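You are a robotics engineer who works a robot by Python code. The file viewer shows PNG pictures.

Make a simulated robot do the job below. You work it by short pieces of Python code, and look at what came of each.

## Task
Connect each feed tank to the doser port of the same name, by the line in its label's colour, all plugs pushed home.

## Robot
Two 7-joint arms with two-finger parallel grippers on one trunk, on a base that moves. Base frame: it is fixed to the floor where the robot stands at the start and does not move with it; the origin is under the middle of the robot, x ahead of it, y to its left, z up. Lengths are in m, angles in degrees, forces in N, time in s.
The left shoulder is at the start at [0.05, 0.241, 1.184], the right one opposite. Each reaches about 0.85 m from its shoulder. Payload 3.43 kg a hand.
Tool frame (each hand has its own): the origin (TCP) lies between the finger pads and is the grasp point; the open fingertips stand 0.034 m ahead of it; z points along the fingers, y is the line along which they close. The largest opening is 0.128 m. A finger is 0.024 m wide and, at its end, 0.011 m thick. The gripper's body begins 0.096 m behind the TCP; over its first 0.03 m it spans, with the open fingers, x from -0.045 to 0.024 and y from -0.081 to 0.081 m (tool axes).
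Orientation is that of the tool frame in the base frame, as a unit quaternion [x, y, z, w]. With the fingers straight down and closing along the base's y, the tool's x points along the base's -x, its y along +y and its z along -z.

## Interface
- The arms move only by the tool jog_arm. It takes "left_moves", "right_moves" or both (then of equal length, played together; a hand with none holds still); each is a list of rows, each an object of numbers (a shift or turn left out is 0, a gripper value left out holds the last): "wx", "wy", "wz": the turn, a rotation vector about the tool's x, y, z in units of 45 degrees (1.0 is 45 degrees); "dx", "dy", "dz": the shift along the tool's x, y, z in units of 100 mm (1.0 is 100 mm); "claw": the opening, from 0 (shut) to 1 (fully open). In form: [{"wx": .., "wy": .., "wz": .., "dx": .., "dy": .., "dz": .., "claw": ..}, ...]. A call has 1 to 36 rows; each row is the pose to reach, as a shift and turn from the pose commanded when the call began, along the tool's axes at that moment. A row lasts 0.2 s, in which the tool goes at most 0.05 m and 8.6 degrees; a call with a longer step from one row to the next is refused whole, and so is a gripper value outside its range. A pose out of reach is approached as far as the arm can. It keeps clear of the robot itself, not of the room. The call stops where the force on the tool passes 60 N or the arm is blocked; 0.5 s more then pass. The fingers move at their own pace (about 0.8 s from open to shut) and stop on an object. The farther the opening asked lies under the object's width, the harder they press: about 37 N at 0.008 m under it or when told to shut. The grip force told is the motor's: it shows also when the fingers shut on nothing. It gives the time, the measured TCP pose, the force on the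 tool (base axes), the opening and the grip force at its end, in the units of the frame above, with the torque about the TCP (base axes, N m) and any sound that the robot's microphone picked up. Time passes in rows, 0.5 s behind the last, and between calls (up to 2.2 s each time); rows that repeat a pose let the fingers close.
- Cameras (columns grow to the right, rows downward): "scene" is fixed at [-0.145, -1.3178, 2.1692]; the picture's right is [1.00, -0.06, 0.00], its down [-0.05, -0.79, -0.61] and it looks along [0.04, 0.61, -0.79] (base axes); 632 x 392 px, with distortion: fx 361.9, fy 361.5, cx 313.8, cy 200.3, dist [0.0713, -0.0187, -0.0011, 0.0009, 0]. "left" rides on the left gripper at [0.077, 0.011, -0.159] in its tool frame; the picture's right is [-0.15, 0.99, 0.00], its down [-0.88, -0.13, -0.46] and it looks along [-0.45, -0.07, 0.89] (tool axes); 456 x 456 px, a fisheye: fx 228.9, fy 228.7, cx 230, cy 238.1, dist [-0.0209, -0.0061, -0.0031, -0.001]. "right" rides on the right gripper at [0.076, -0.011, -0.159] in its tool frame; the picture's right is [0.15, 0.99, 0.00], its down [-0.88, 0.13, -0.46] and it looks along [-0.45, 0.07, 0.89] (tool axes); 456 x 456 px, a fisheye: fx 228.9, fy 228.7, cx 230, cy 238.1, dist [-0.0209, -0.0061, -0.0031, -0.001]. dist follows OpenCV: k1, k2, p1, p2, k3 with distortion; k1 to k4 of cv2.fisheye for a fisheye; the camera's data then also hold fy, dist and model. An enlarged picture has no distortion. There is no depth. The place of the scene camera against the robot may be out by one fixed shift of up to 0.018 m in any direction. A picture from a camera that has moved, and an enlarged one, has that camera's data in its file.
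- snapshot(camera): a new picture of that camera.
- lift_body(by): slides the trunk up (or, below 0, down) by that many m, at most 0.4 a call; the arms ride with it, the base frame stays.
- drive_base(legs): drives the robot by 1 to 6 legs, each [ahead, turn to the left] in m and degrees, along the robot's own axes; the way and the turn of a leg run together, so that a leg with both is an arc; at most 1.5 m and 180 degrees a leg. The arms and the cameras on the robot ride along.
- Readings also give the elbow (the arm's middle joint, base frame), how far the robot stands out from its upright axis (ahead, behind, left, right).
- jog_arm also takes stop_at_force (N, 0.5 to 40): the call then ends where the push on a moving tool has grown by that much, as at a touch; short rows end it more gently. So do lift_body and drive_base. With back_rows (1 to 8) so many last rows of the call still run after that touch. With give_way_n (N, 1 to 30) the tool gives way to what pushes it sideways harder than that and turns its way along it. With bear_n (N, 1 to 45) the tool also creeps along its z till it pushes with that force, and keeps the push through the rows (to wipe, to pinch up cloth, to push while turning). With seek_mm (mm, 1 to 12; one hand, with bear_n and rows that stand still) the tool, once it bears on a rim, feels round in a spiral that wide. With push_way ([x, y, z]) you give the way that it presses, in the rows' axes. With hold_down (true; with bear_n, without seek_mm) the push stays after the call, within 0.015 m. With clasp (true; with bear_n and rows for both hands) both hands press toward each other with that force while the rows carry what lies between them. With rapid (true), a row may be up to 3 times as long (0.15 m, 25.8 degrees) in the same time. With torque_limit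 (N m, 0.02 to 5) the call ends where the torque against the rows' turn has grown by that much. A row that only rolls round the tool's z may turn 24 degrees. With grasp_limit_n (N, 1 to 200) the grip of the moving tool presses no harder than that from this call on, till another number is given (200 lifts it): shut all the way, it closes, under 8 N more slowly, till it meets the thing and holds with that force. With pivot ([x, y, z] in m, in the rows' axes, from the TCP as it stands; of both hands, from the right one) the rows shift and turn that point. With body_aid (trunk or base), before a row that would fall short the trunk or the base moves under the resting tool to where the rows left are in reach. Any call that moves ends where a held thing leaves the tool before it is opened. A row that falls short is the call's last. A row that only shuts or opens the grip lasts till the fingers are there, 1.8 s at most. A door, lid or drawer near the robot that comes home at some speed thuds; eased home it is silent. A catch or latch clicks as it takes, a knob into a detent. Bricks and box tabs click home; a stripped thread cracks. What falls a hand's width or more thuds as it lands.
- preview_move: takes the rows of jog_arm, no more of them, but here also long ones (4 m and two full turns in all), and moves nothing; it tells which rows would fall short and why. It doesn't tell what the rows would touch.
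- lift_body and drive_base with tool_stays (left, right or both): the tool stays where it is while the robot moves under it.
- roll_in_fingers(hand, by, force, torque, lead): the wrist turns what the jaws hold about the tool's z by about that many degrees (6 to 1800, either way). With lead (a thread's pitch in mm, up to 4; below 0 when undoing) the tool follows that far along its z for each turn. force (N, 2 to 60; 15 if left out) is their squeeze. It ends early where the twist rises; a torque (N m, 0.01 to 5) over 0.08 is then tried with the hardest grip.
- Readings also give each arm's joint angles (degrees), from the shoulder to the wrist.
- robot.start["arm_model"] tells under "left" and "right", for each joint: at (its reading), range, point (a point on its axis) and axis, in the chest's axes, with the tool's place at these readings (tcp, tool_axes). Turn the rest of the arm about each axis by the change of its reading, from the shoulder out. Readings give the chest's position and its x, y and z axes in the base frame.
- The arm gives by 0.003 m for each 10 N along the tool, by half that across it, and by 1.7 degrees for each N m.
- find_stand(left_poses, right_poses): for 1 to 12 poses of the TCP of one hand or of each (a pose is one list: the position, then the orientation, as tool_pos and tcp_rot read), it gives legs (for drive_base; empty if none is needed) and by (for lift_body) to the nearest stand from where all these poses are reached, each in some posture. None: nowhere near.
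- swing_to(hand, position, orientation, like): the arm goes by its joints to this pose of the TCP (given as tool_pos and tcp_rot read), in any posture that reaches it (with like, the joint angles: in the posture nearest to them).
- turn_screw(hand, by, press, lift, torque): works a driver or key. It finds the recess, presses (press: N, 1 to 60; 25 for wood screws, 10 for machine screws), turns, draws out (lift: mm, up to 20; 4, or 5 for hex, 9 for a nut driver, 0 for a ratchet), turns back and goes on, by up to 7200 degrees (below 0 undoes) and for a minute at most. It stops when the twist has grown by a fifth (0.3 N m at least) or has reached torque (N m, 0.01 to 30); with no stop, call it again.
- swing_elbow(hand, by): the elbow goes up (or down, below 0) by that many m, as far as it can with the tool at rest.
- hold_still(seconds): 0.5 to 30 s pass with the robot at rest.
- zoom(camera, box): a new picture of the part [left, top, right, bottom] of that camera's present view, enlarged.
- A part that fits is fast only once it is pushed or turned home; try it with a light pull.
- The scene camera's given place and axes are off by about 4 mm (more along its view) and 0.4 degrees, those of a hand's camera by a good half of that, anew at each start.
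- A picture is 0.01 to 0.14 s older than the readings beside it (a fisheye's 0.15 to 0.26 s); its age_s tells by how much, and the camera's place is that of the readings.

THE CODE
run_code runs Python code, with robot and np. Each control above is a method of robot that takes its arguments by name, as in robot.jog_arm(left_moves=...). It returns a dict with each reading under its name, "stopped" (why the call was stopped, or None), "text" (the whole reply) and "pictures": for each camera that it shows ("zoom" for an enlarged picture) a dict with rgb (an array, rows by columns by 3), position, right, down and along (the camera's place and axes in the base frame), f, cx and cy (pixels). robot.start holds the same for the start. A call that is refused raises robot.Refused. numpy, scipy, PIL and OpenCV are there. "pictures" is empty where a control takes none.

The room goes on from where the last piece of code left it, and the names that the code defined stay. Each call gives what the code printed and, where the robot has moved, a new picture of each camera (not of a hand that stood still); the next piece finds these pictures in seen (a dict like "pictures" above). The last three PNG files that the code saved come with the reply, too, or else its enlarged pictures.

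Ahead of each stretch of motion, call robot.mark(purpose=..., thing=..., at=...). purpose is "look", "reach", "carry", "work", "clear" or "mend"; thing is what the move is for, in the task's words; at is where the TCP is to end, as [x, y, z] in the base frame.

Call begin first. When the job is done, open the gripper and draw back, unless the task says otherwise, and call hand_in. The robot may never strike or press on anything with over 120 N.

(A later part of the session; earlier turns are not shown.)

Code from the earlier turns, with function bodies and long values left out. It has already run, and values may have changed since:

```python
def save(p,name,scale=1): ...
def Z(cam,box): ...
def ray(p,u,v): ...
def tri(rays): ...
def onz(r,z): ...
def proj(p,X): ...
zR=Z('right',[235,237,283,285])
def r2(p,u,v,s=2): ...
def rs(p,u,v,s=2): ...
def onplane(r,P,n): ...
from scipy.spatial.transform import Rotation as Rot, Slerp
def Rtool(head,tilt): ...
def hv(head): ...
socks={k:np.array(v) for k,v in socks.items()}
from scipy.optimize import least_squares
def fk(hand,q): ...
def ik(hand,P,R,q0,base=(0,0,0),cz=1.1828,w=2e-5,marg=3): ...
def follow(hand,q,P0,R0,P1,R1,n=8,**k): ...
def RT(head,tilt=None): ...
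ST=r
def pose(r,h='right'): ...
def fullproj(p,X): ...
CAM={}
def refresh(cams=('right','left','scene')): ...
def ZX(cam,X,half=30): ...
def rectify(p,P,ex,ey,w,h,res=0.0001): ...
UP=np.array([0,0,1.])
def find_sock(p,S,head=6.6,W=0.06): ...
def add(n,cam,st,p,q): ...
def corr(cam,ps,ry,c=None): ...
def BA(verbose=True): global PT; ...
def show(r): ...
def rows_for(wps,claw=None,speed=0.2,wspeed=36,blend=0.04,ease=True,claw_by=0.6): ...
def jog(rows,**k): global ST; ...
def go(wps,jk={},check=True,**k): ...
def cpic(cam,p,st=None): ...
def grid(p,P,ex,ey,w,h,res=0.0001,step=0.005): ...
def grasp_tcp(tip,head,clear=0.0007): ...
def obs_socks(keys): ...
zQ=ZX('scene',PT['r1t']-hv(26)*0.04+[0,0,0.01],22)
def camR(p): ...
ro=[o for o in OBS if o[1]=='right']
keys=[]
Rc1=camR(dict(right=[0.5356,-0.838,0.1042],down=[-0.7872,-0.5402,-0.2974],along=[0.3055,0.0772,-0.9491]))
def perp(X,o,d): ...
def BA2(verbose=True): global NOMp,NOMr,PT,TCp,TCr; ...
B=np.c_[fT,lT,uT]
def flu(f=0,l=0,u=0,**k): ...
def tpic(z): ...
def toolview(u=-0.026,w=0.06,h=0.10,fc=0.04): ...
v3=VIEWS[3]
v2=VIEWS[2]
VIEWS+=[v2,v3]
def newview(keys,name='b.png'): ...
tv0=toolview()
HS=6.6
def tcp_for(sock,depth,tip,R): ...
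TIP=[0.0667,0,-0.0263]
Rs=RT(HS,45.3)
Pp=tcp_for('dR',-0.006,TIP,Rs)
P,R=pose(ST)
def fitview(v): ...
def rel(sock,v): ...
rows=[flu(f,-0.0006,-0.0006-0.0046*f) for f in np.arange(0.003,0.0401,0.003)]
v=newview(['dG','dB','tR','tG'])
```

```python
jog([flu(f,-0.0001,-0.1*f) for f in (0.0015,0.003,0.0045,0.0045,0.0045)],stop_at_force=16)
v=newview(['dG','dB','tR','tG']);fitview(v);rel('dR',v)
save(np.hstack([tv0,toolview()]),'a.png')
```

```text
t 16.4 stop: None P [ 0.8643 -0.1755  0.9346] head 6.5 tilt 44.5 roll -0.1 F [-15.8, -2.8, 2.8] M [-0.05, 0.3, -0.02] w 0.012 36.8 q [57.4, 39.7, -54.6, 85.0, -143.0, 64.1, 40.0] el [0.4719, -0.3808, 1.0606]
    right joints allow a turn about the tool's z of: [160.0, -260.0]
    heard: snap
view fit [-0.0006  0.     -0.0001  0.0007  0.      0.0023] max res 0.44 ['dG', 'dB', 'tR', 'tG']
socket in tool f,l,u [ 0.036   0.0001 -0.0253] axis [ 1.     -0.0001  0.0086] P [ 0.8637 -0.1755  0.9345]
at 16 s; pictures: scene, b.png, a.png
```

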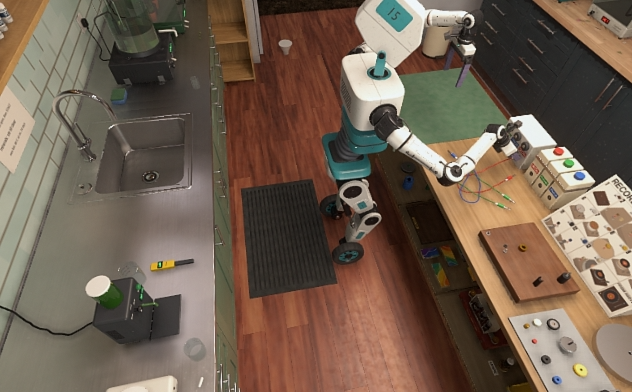

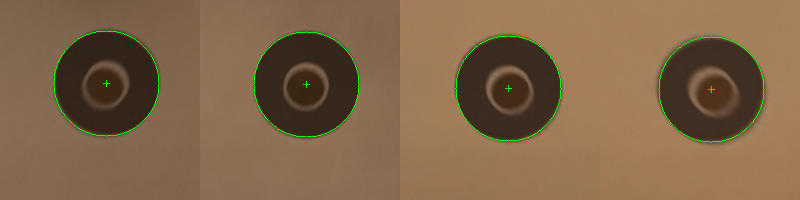

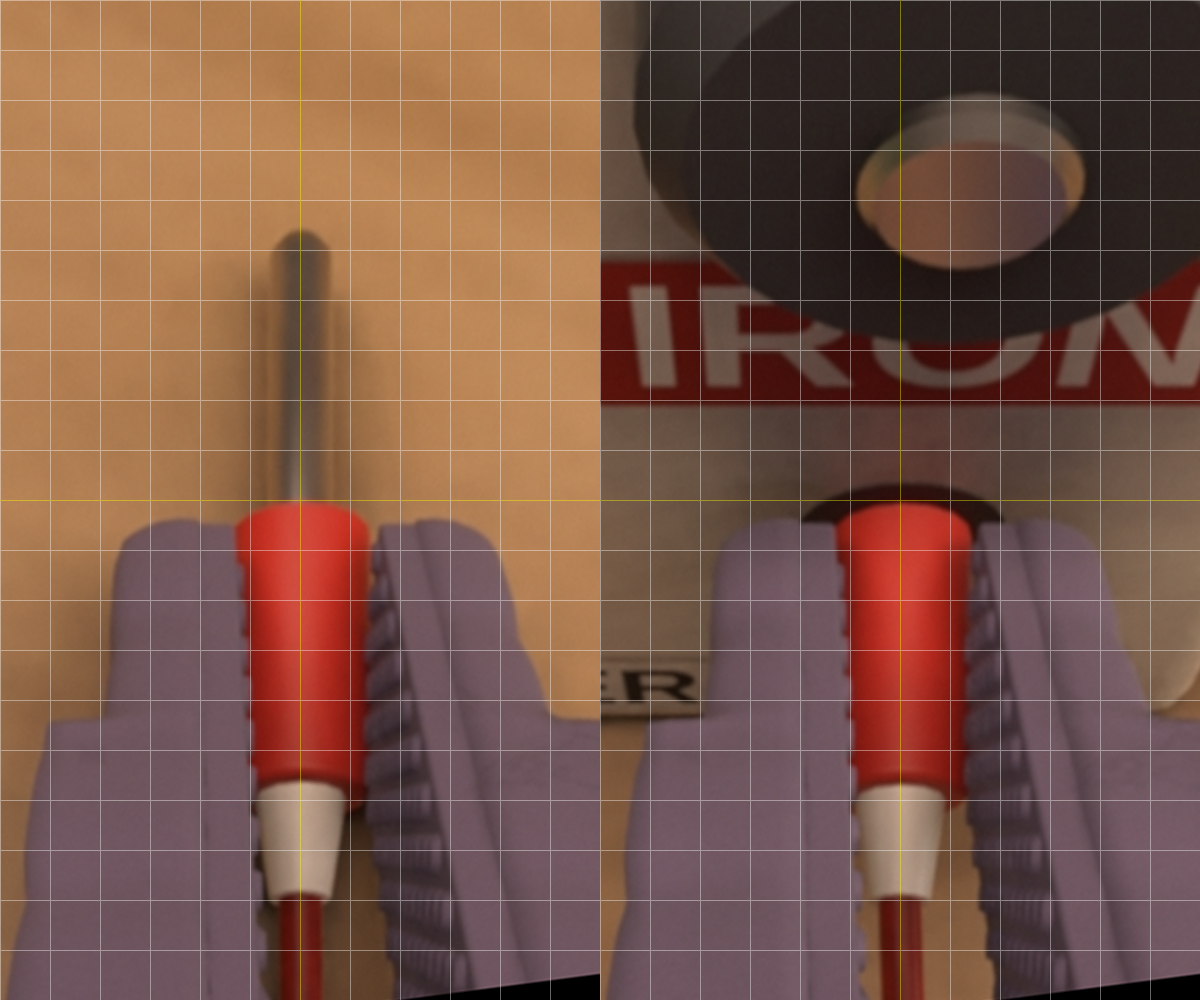

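```python
robot.mark(purpose='work',thing='light pull on the red plug in the IRON doser port',at=list(ST['right_tool_pos']))
jog([flu(f,0,-0.06*f) for f in (-0.005,-0.0086,-0.0086,-0.0086)])
v=newview(['dG','dB','tR','tG']);fitview(v);rel('dR',v)
def wpic(z,v):
    P,R=v['fit'];q=dict(z);q['position']=P+R.apply(TCp);q['right'],q['down'],q['along']=(R*TCr).as_matrix().T;return q
def topview(cam,c,w=0.12,h=0.12,res=0.0002,head=0,half=None,step=0.01,z=0.866):
    c=np.array([c[0],c[1],z]);refresh((cam,))
    half=half or (0.75*max(w,h)*CAM[cam]['f']/np.linalg.norm(c-CAM[cam]['position']))*(1.2 if cam=='scene' else 1)
    zz=ZX(cam,c,half);p=wpic(zz,v) if cam=='right' else cpic(cam,zz)
    return grid(p,c,-hv(head+90),-hv(head),w,h,res,step)
c=PT['r2t']-hv(22.7)*0.03
save(np.hstack([topview(k,c,0.1,0.14,head=22.7) for k in ('right','left','scene')]),'a.png')
save(np.hstack([topview(k,[0.70,-0.25],0.5,0.5,0.0006,step=0.05) for k in ('left','scene')]),'c.png')
```

```text
t 17.5 stop: None P [ 0.8638 -0.1755  0.9342] head 6.6 tilt 45.5 roll -0.1 F [4.4, 0.1, -0.1] M [-0.02, -0.05, 0.0] w 0.012 37.3 q [56.5, 40.5, -54.4, 86.6, -144.2, 63.5, 41.0] el [0.4667, -0.3841, 1.0569]
    right joints allow a turn about the tool's z of: [160.0, -260.0]
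view fit [-0.0005  0.     -0.0002  0.0005  0.0001  0.0001] max res 0.67 ['dG', 'dB', 'tR', 'tG']
socket in tool f,l,u [ 0.036   0.     -0.0255] axis [ 1.     -0.0004 -0.0084] P [ 0.8633 -0.1755  0.934 ]
at 17 s; pictures: scene, b.png, a.png, c.png
```

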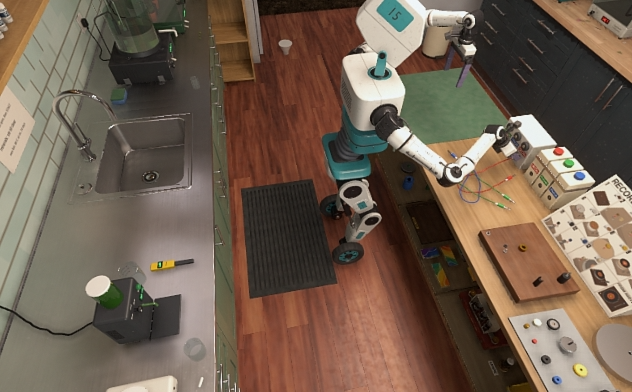

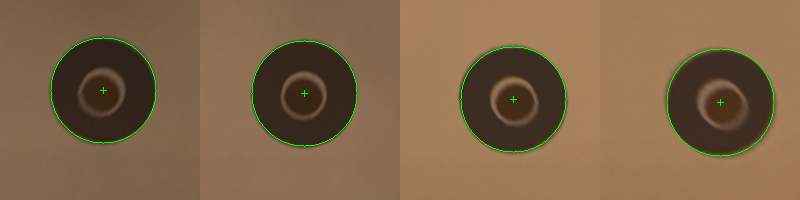

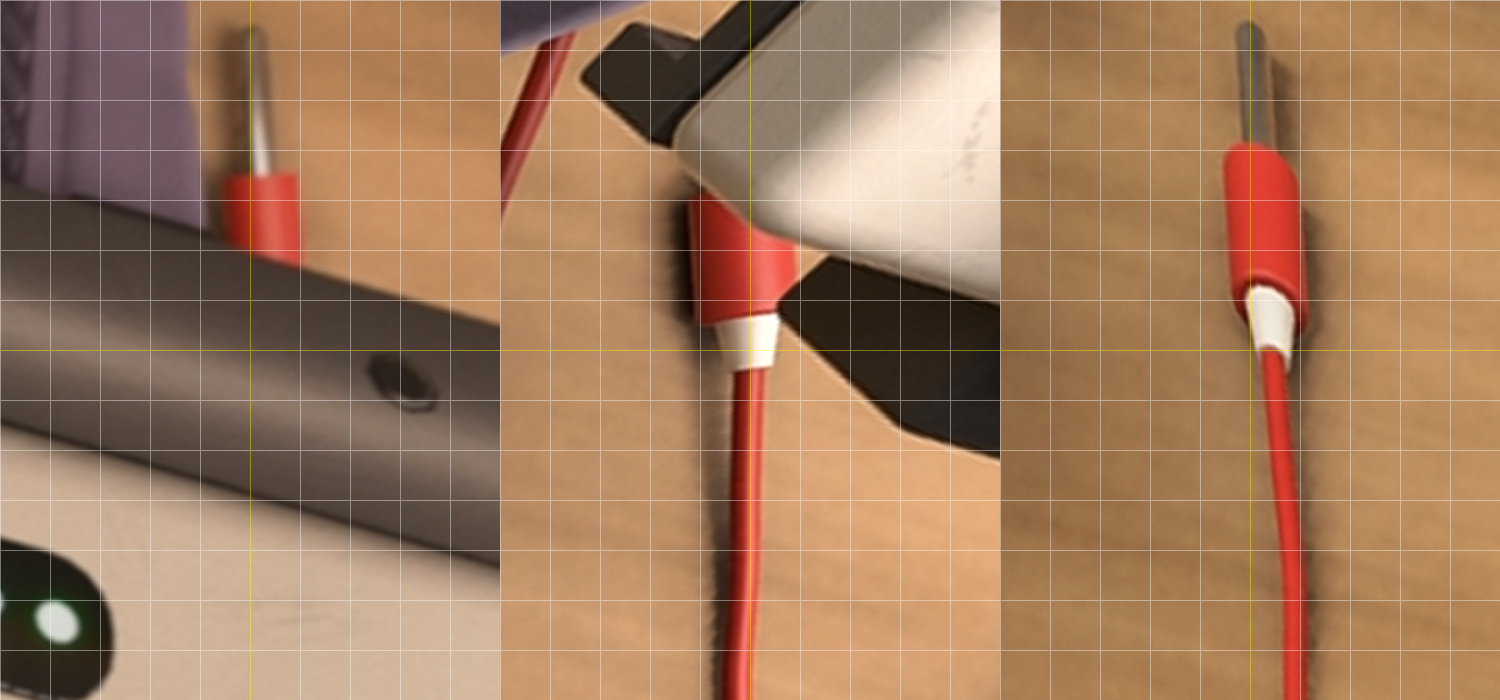

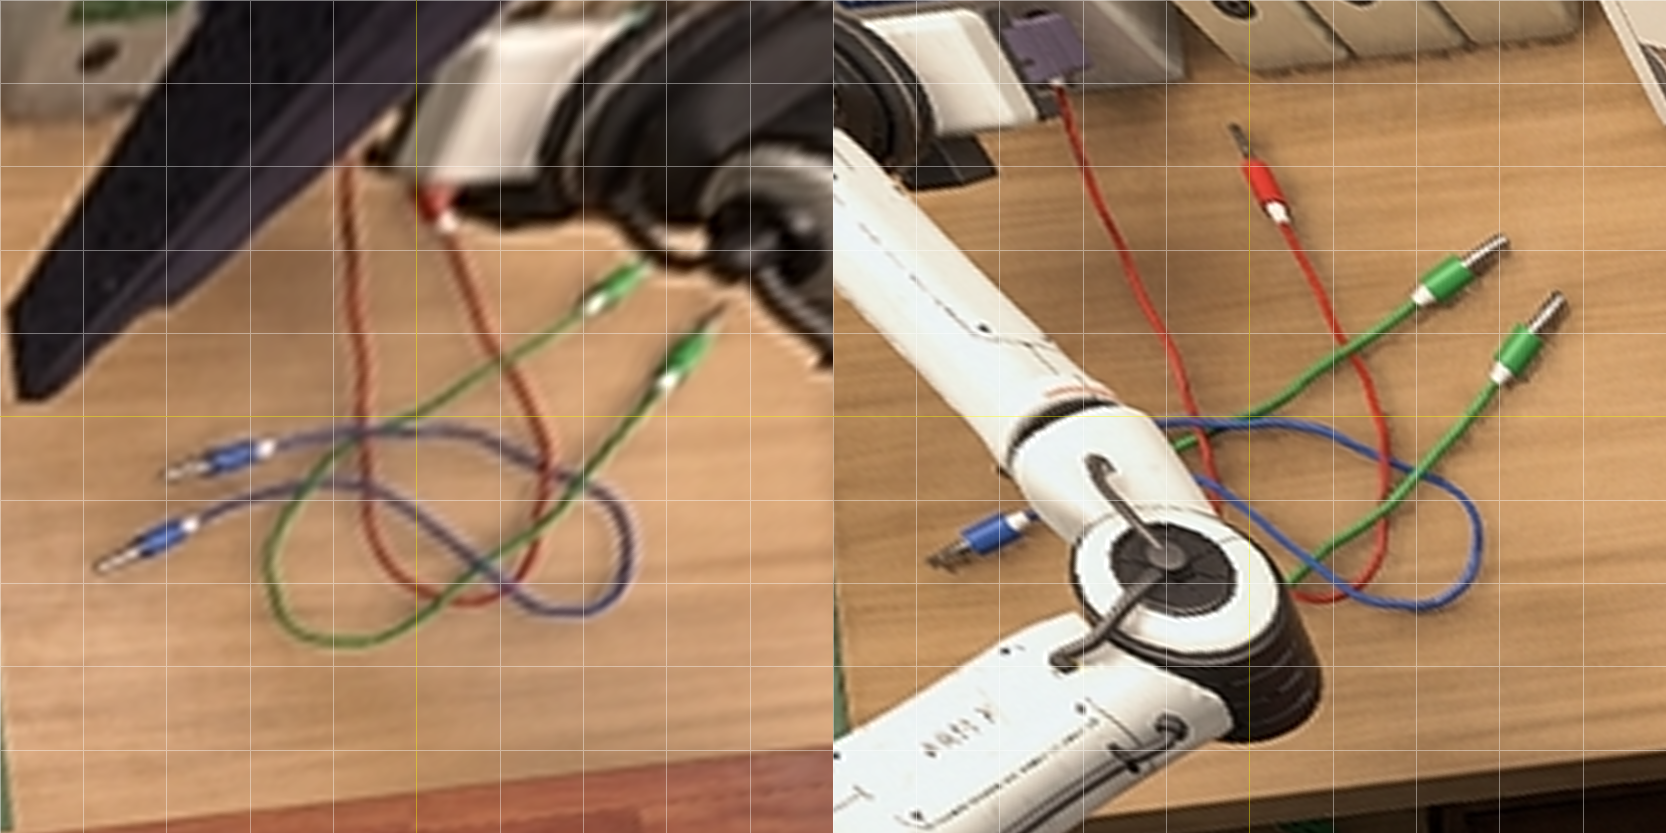

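```python
def release(what):
    P,R=pose(ST);robot.mark(purpose='clear',thing=what,at=(P-hv(HS)*0.03+UP*0.04).tolist())
    jog([flu(0.001,claw=0.034/0.128)])
def gtcp(tip,head):
    P=np.array([tip[0],tip[1],0])-hv(head)*0.0667;P[2]=0.8921;return P
def reach(tip,head,what,via=[],hover=0.012,speed=0.18,top=0.06):
    P,R=pose(ST);Pg=gtcp(tip,head);robot.mark(purpose='reach',thing=what,at=Pg.tolist())
    go([(P-hv(HS)*0.03+UP*0.045,None)]+via+[(Pg+UP*top,RT(head,45.2)),(Pg+UP*hover,None)],speed=speed,blend=0.025)
def lookplug(tip,head,keys):
    global v
    v=newview(keys);fitview(v);c=np.array([tip[0],tip[1],0.866])-hv(head)*0.03
    ims=[topview(k,c,0.06,0.10,0.0001,head=head,step=0.005) for k in ('right','scene','left')]
    save(np.hstack(ims),'a.png')
release('red plug in the IRON doser port')
tip=PT['r2t']+hv(22.7)*0.035;head=26.5
reach(tip,head,'red line, plug for the IRON tank')
lookplug(tip,head,['dG','dB','tR','tG','tB'])
```

```text
t 18.6 stop: None P [ 0.8621 -0.1782  0.9351] head 6.5 tilt 45.4 roll -0.0 F [0.3, 0.2, 0.4] M [0.0, -0.02, -0.02] w 0.0345 0.0 q [56.5, 40.6, -54.3, 86.7, -144.0, 63.6, 40.9] el [0.4703, -0.3871, 1.059]
    right joints allow a turn about the tool's z of: [160.0, -260.0]
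preview: every row is in reach
t 20.6 stop: None P [ 0.8172 -0.2687  0.9036] head 26.7 tilt 45.2 roll -0.0 F [-0.5, -0.2, -0.2] M [0.03, 0.0, 0.0] w 0.0345 0.0 q [46.1, 60.3, -49.7, 88.6, -111.4, 44.7, 1.8] el [0.393, -0.4666, 1.0766]
    right joints allow a turn about the tool's z of: [220.0, -180.0]
view fit [-0.0005  0.0005  0.0012  0.0006 -0.0025  0.0023] max res 0.3 ['dG', 'dB', 'tR', 'tG', 'tB']
at 21 s; pictures: scene, right, b.png, a.png
```

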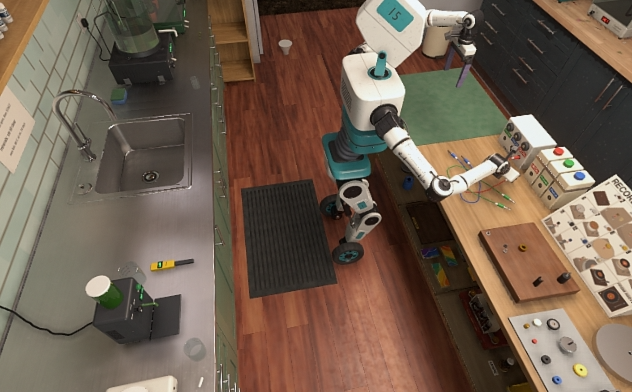

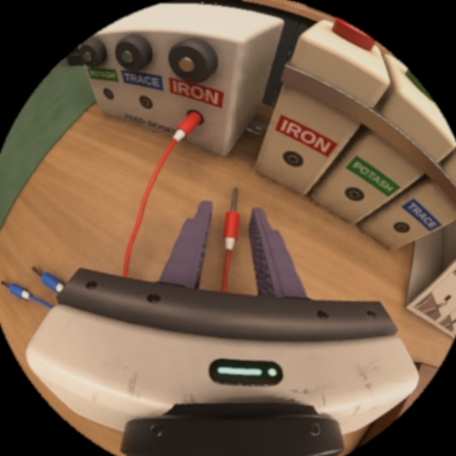

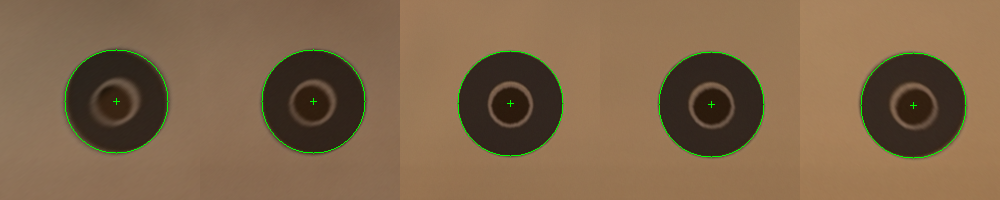

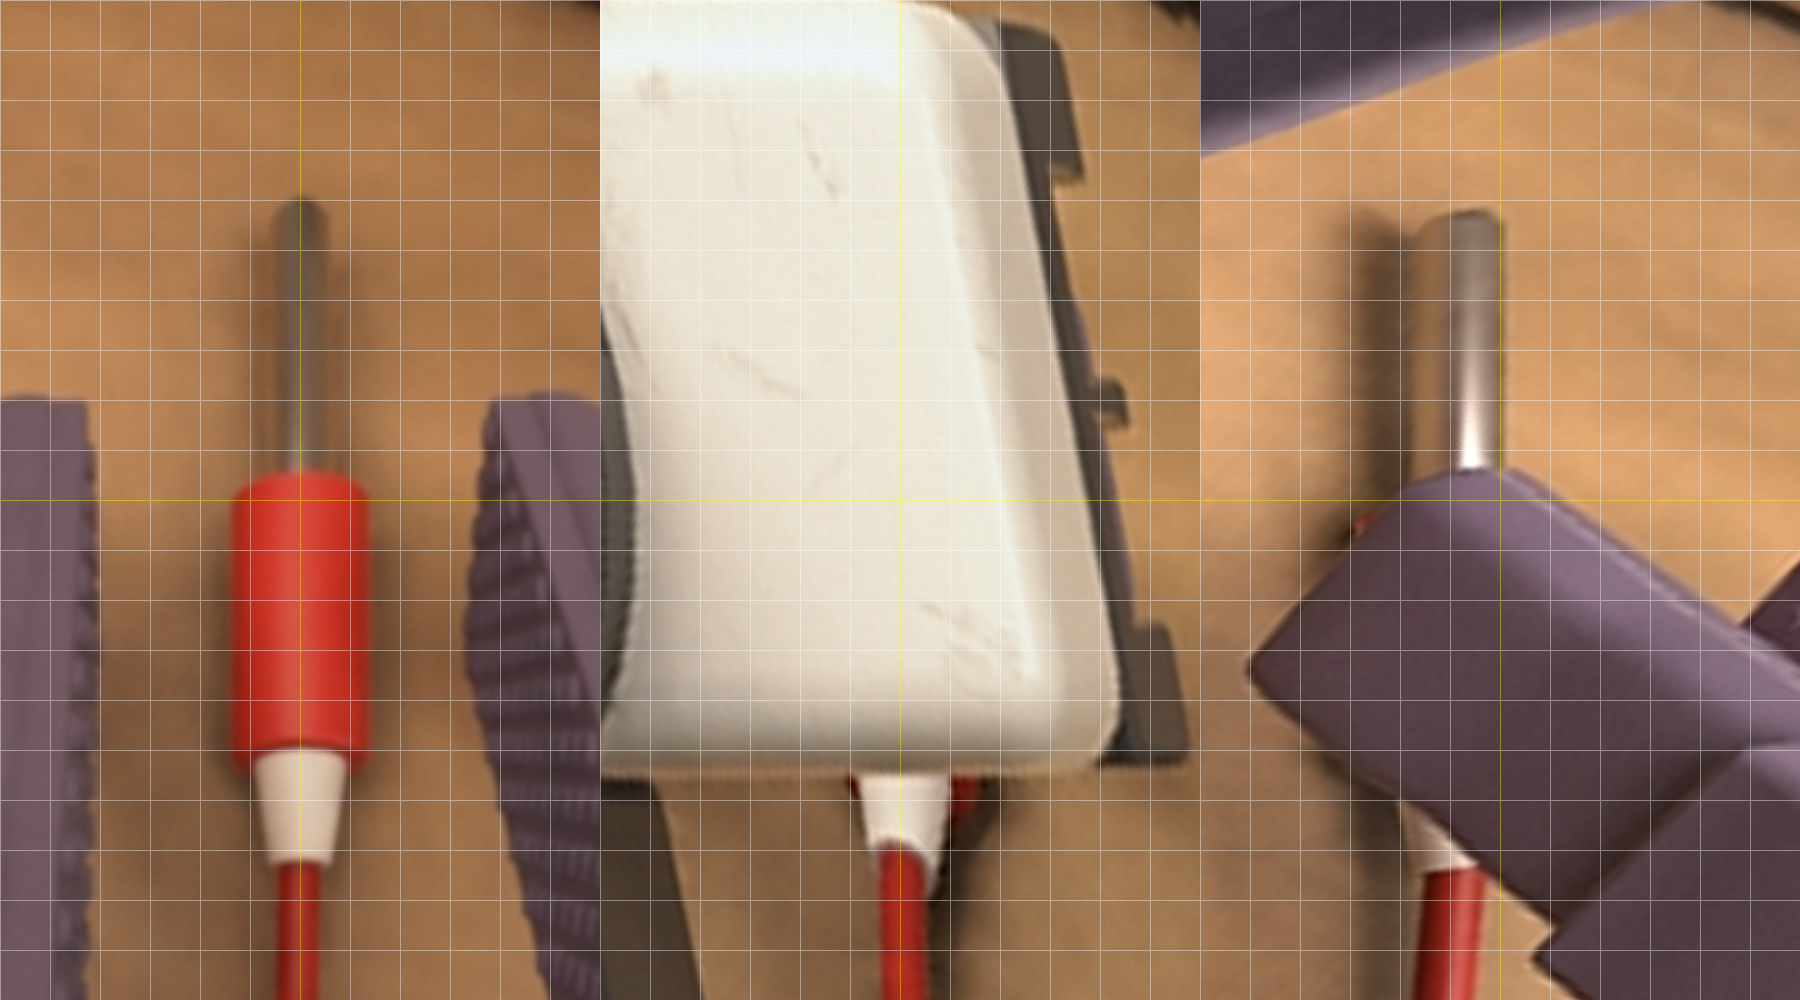

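```python
def usefit():
    global ST
    ST=dict(ST);ST['right_tool_pos']=v['fit'][0];ST['right_tcp_rot']=v['fit'][1].as_quat()
def grasp(tip,head,tilt=45.2,dz=0):
    usefit();rows=rows_for([(gtcp(tip,head)+UP*dz,RT(head,tilt))],speed=0.04,claw=0.028,claw_by=1)
    rows+=[dict(rows[-1],claw=0.0)]
    jog(rows)
def carry(sock,via,what,speed=0.12,tilt=45.2,**k):
    Rs=RT(HS,tilt);Pp=tcp_for(sock,-0.006,TIP,Rs)
    robot.mark(purpose='carry',thing=what,at=Pp.tolist())
    go(via+[(Pp-hv(HS)*0.02,Rs),(Pp,None)],speed=speed,**k)
def looksock(sock,keys):
    global v
    v=newview(keys);fitview(v);s=rel(sock,v)
    save(np.hstack([tv0,toolview()]),'a.png')
    save(ZX('scene',socks[sock]+[-0.02,0,0.01],18),'c.png',2);return s
VIEWS.append(v)
TIP=[0.0667,0,-0.026]
grasp(tip,head);tv0=toolview()
if 0.009<ST['right_grip_width']<0.015:
    P,R=pose(ST);carry('tR',[(P+UP*0.025,None)],'red line plug to the IRON tank')
    s,a=looksock('tR',['dG','dB','tR','tG','tB'])
```

```text
t 22.3 stop: None P [ 0.8147 -0.2723  0.8925] head 26.3 tilt 45.1 roll 0.0 F [-0.7, -0.7, 2.2] M [0.02, -0.04, -0.01] w 0.0124 36.9 q [44.8, 60.4, -49.9, 88.0, -111.5, 43.1, 1.5] el [0.3918, -0.4691, 1.0729]
    right joints allow a turn about the tool's z of: [220.0, -180.0]
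preview: every row is in reach
t 24.1 stop: None P [ 0.8381 -0.2852  0.9326] head 6.8 tilt 45.0 roll -0.0 F [-0.1, -0.3, -0.2] M [0.0, -0.01, 0.0] w 0.012 37.1 q [49.6, 56.1, -48.4, 90.9, -132.9, 56.1, 31.4] el [0.4141, -0.4517, 1.0738]
    right joints allow a turn about the tool's z of: [180.0, -220.0]
view fit [ 0.0006 -0.0006 -0.0005  0.0013  0.0007  0.002 ] max res 0.8 ['dG', 'dB', 'tR', 'tG', 'tB']
socket in tool f,l,u [ 0.0733  0.0003 -0.0232] axis [ 1.     -0.0061  0.0004] P [ 0.8387 -0.2858  0.9321]
at 24 s; pictures: scene, right, b.png, a.png, c.png
```

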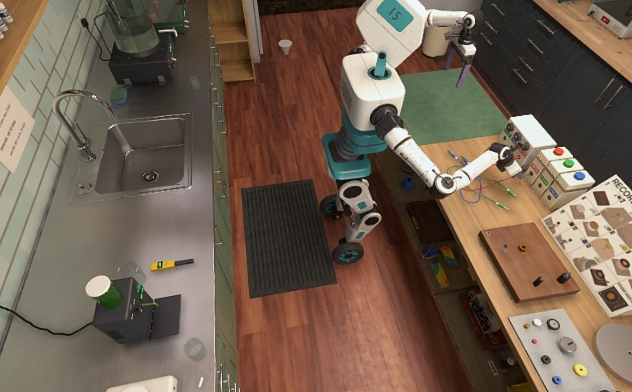

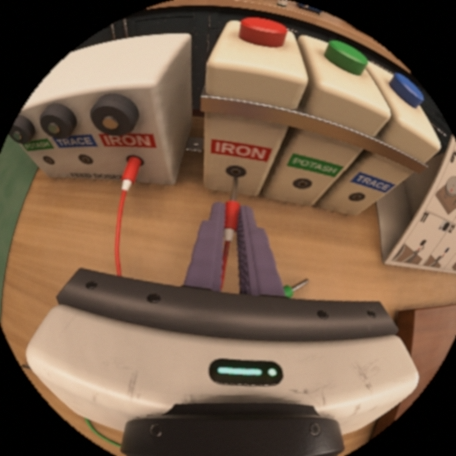

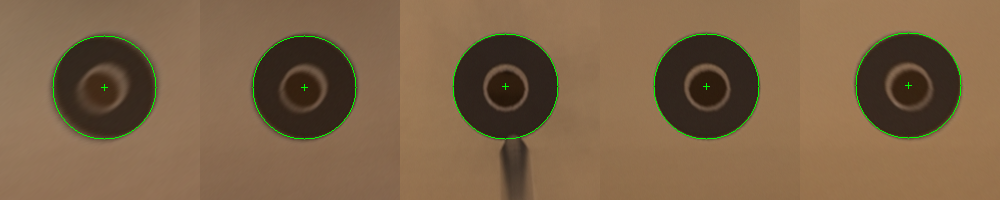

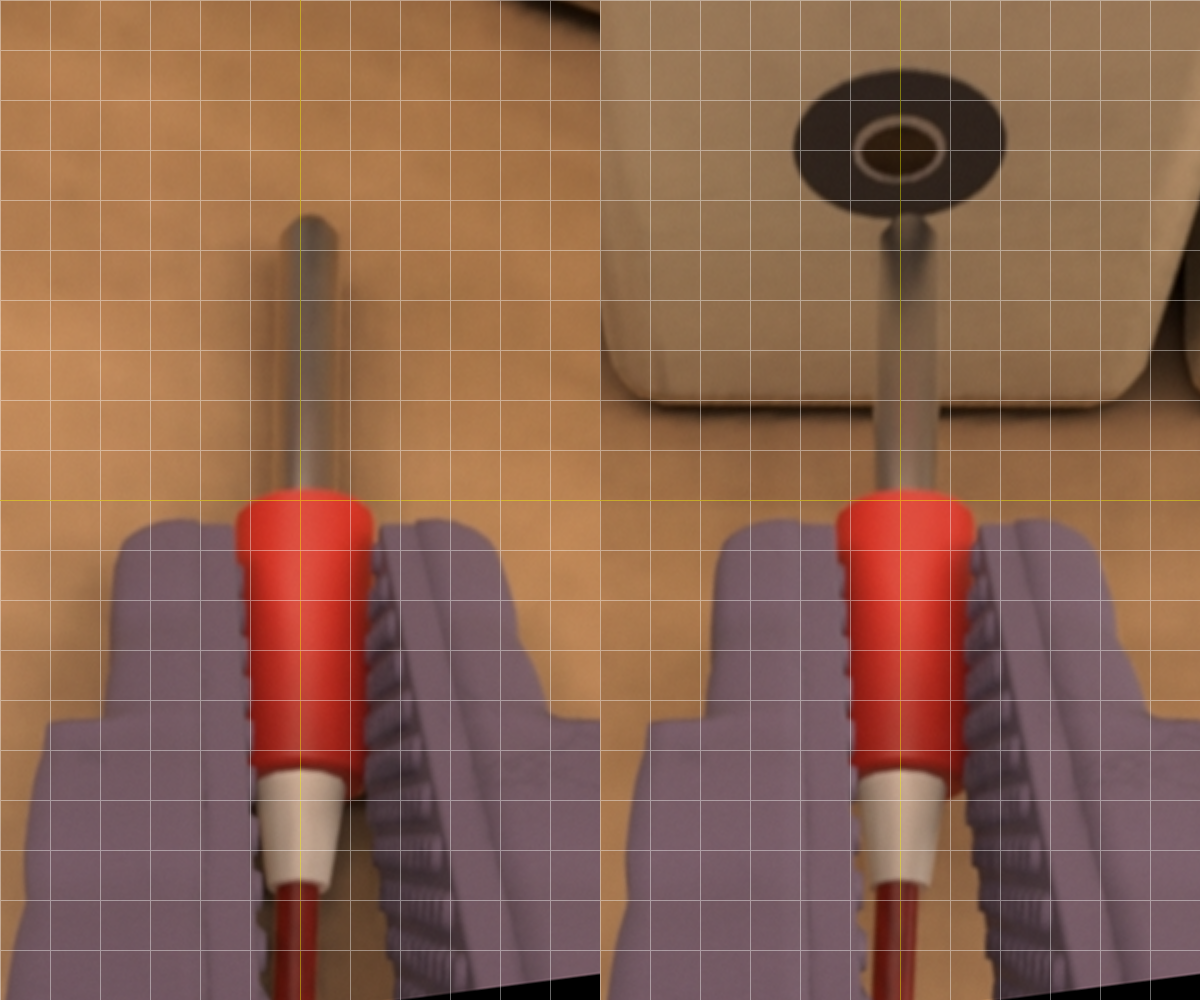

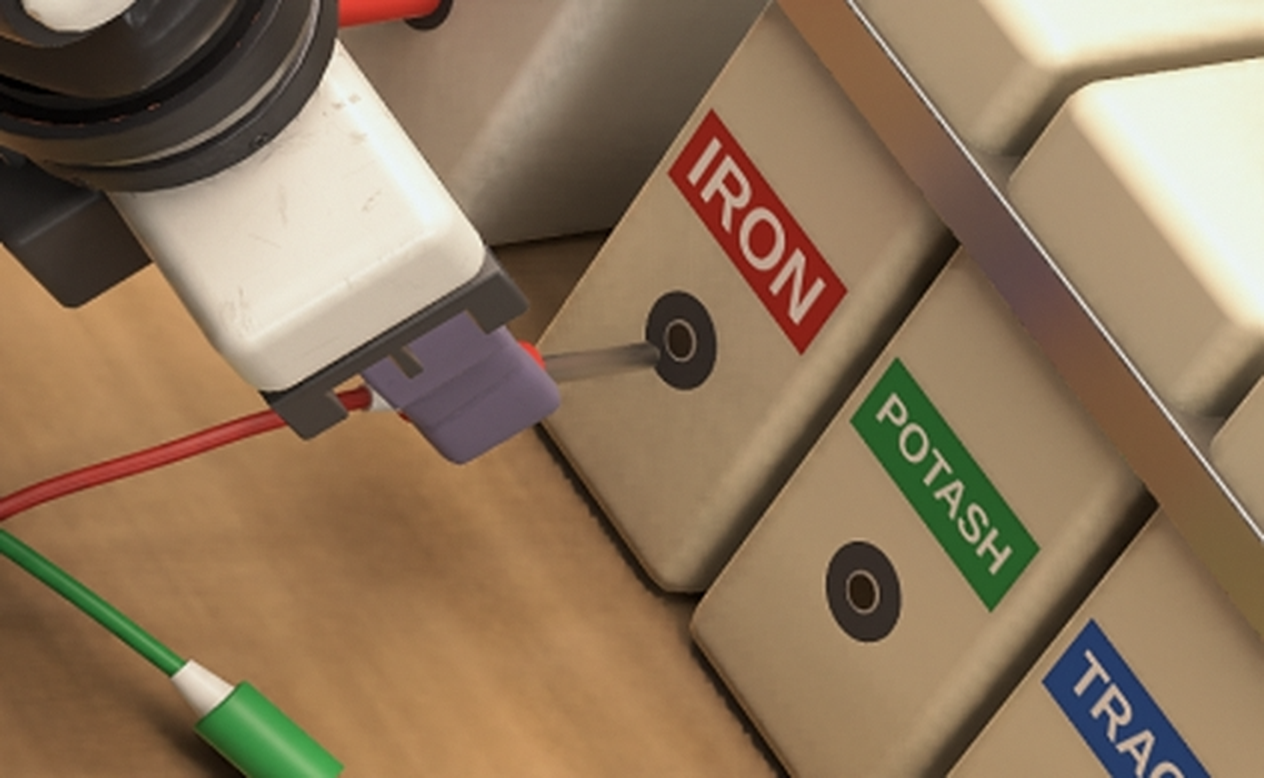

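```python
def insert(sock,tp,what,keys,extra=0.0078):
    global v
    s,a=rel(sock,v);d=s-np.array(tp);L=d[0]+0.0307
    robot.mark(purpose='work',thing='push home: '+what,at=tcp_for(sock,0.0307,tp,v['fit'][1]).tolist())
    fs=np.r_[0.0015,np.linspace(0.005,L+extra-0.004,9),L+extra-0.002,L+extra,L+extra]
    r=jog([flu(f,d[1]+a[1]*(f-d[0]),d[2]+a[2]*(f-d[0])) for f in fs],stop_at_force=28)
    v=newview(keys);fitview(v);s1,_=rel(sock,v);print('DEPTH',tp[0]-s1[0])
    if 'snap' in r['text'] and r['stopped'] is None: pull(sock,tp,what,keys)
    save(np.hstack([tv0,toolview()]),'a.png')
def pull(sock,tp,what,keys):
    global v
    F=-np.array(ST['right_force'])@hv(HS);b=(F+4)*0.00042
    robot.mark(purpose='work',thing='light pull: '+what,at=[float(x) for x in ST['right_tool_pos']])
    jog([flu(f) for f in (-b*0.6,-b,-b,-b)])
    v=newview(keys);fitview(v);s1,_=rel(sock,v);print('DEPTH after pull',tp[0]-s1[0])
def overview(c=(0.70,-0.25),name='c.png'):
    out=[]
    for k in ('left','scene'):
        out.append(np.vstack([np.hstack([topview(k,[c[0]+dx,c[1]+dy],0.25,0.25,0.000625,step=0.125) for dy in (0.125,-0.125)]) for dx in (0.125,-0.125)]))
    save(np.hstack(out),name)
def ov(u,w,c=(0.70,-0.25)): return np.array([c[0]+(400-w)*0.000625,c[1]+(400-u%800)*0.000625,0.866])
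VIEWS.append(v)
insert('tR',[0.0682,-0.0009,-0.0258],'red plug in the IRON tank',['dB','tG','tB'])
overview()
```

```text
socket in tool f,l,u [ 0.0733  0.0003 -0.0232] axis [ 1.     -0.0061  0.0004] P [ 0.8387 -0.2858  0.9321]
t 26.9 stop: None P [ 0.876  -0.2815  0.9358] head 6.8 tilt 43.8 roll 0.1 F [-20.0, -2.8, 1.6] M [-0.08, 0.34, 0.01] w 0.012 36.8 q [55.2, 49.0, -49.4, 79.7, -131.7, 57.5, 25.4] el [0.4432, -0.4231, 1.0708]
    right joints allow a turn about the tool's z of: [180.0, -210.0]
    heard: snap
view fit [-0.0012  0.0011 -0.0001  0.001  -0.0016 -0.0004] max res 0.57 ['dB', 'tG', 'tB']
socket in tool f,l,u [ 0.0373 -0.0006 -0.0261] axis [ 0.9998 -0.0022  0.0198] P [ 0.8748 -0.2804  0.9357]
DEPTH 0.030871182212878212
t 27.8 stop: None P [ 0.8748 -0.281   0.9357] head 6.5 tilt 44.7 roll 0.2 F [4.7, -1.9, -2.7] M [-0.07, 0.07, -0.07] w 0.012 37.0 q [54.2, 49.9, -49.1, 81.4, -132.7, 56.7, 26.8] el [0.4423, -0.4241, 1.0701]
    right joints allow a turn about the tool's z of: [180.0, -220.0]
view fit [-0.0004  0.0007 -0.0009  0.0014  0.0003  0.0024] max res 0.28 ['dB', 'tG', 'tB']
socket in tool f,l,u [ 0.0373 -0.0006 -0.0258] axis [ 1.     -0.0006  0.0046] P [ 0.8744 -0.2803  0.9348]
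DEPTH after pull 0.030920294596011644
at 28 s; pictures: scene, right, b.png, a.png, c.png
```

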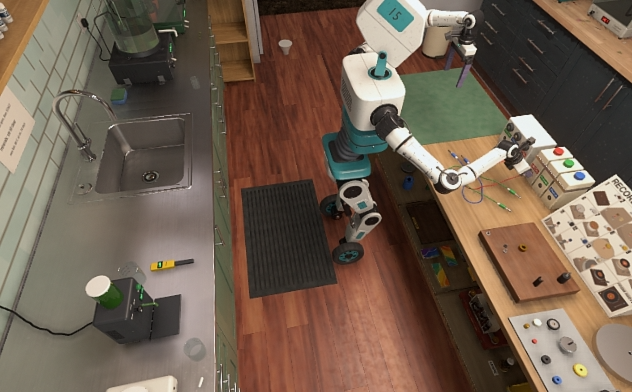

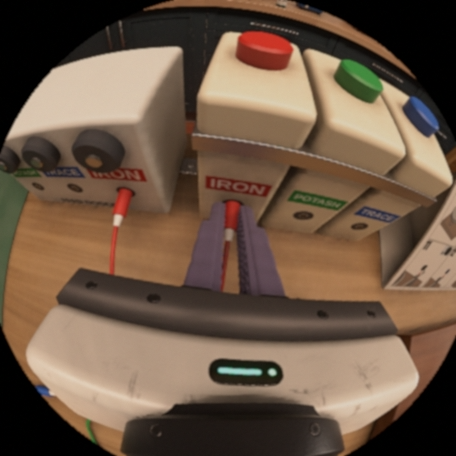

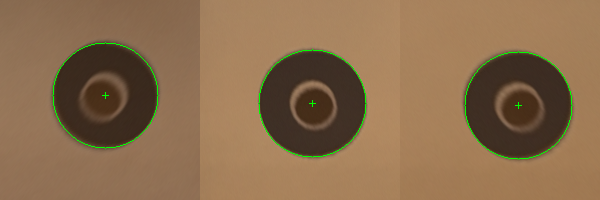

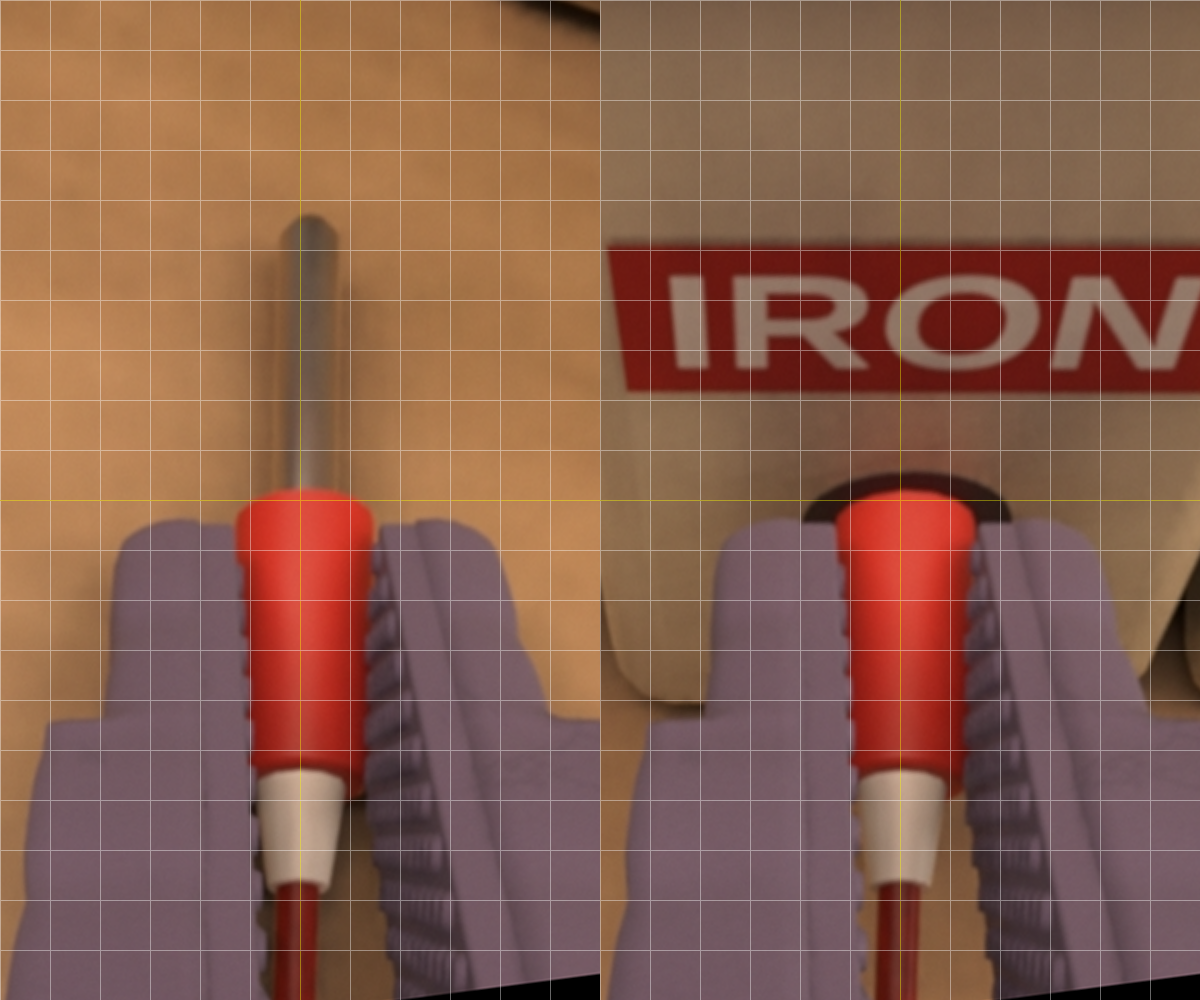

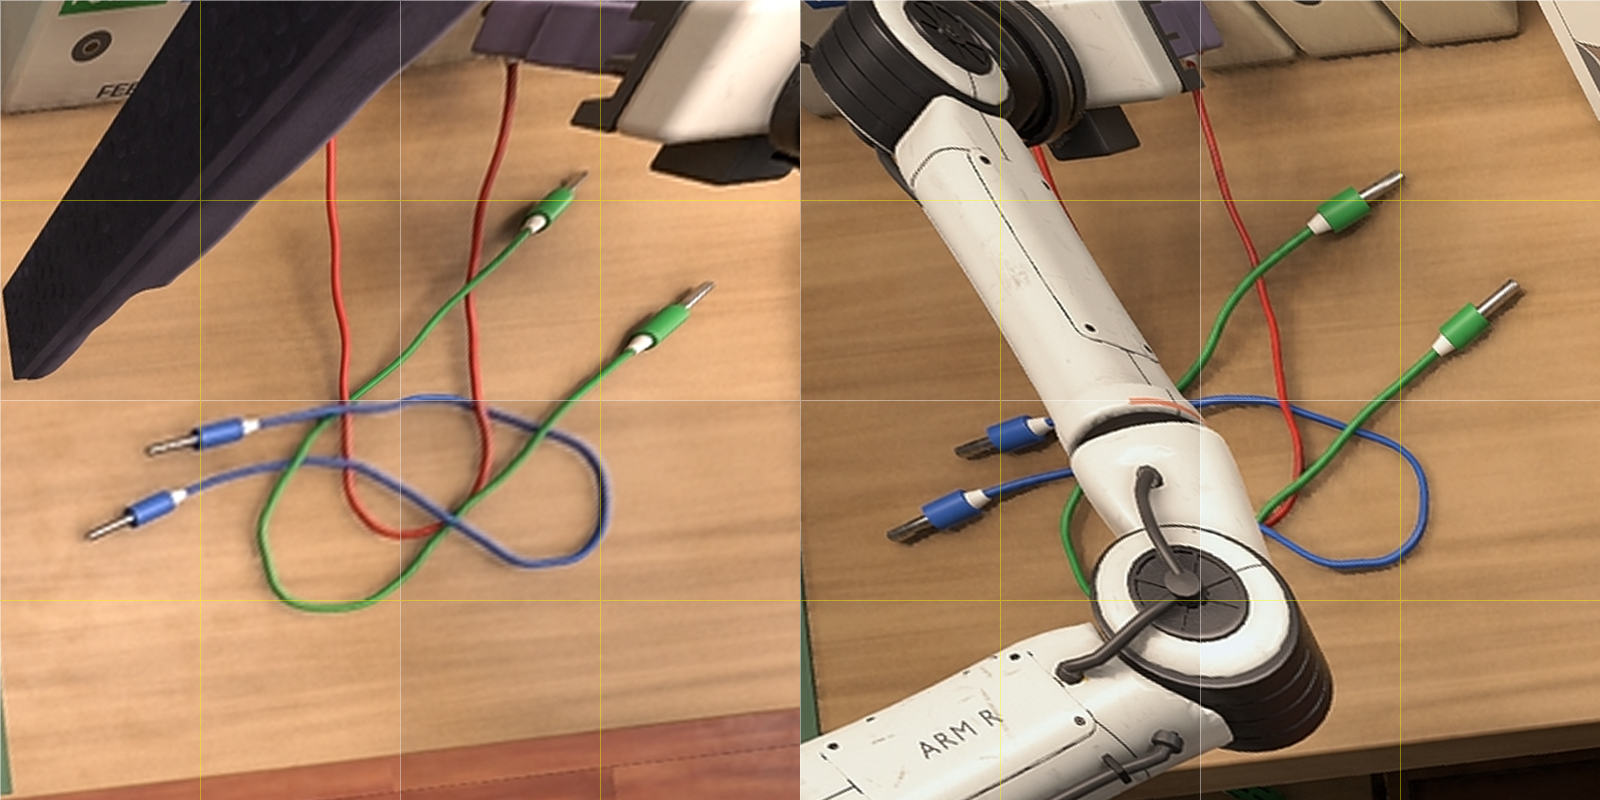

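```python
zc=ZX('left',[0.67,-0.25,0.866],22);save(zc,'a.png',2)
zg=ZX('left',[0.825,-0.35,0.866],14);zg2=ZX('scene',[0.825,-0.35,0.866],14)
save(zg,'b.png',2);save(zg2,'c.png',2)
print(zg['position'],zQ['position'],zg['along'],zQ['along'],ST['chest position'])
```

```text
[0.535  0.1506 1.3284] [-0.145  -1.3178  2.1692] [ 0.4554 -0.0072 -0.8902] [ 0.0376  0.6119 -0.79  ] [0.1549, 0.0087, 1.1835]
at 28 s; pictures: a.png, b.png, c.png
```

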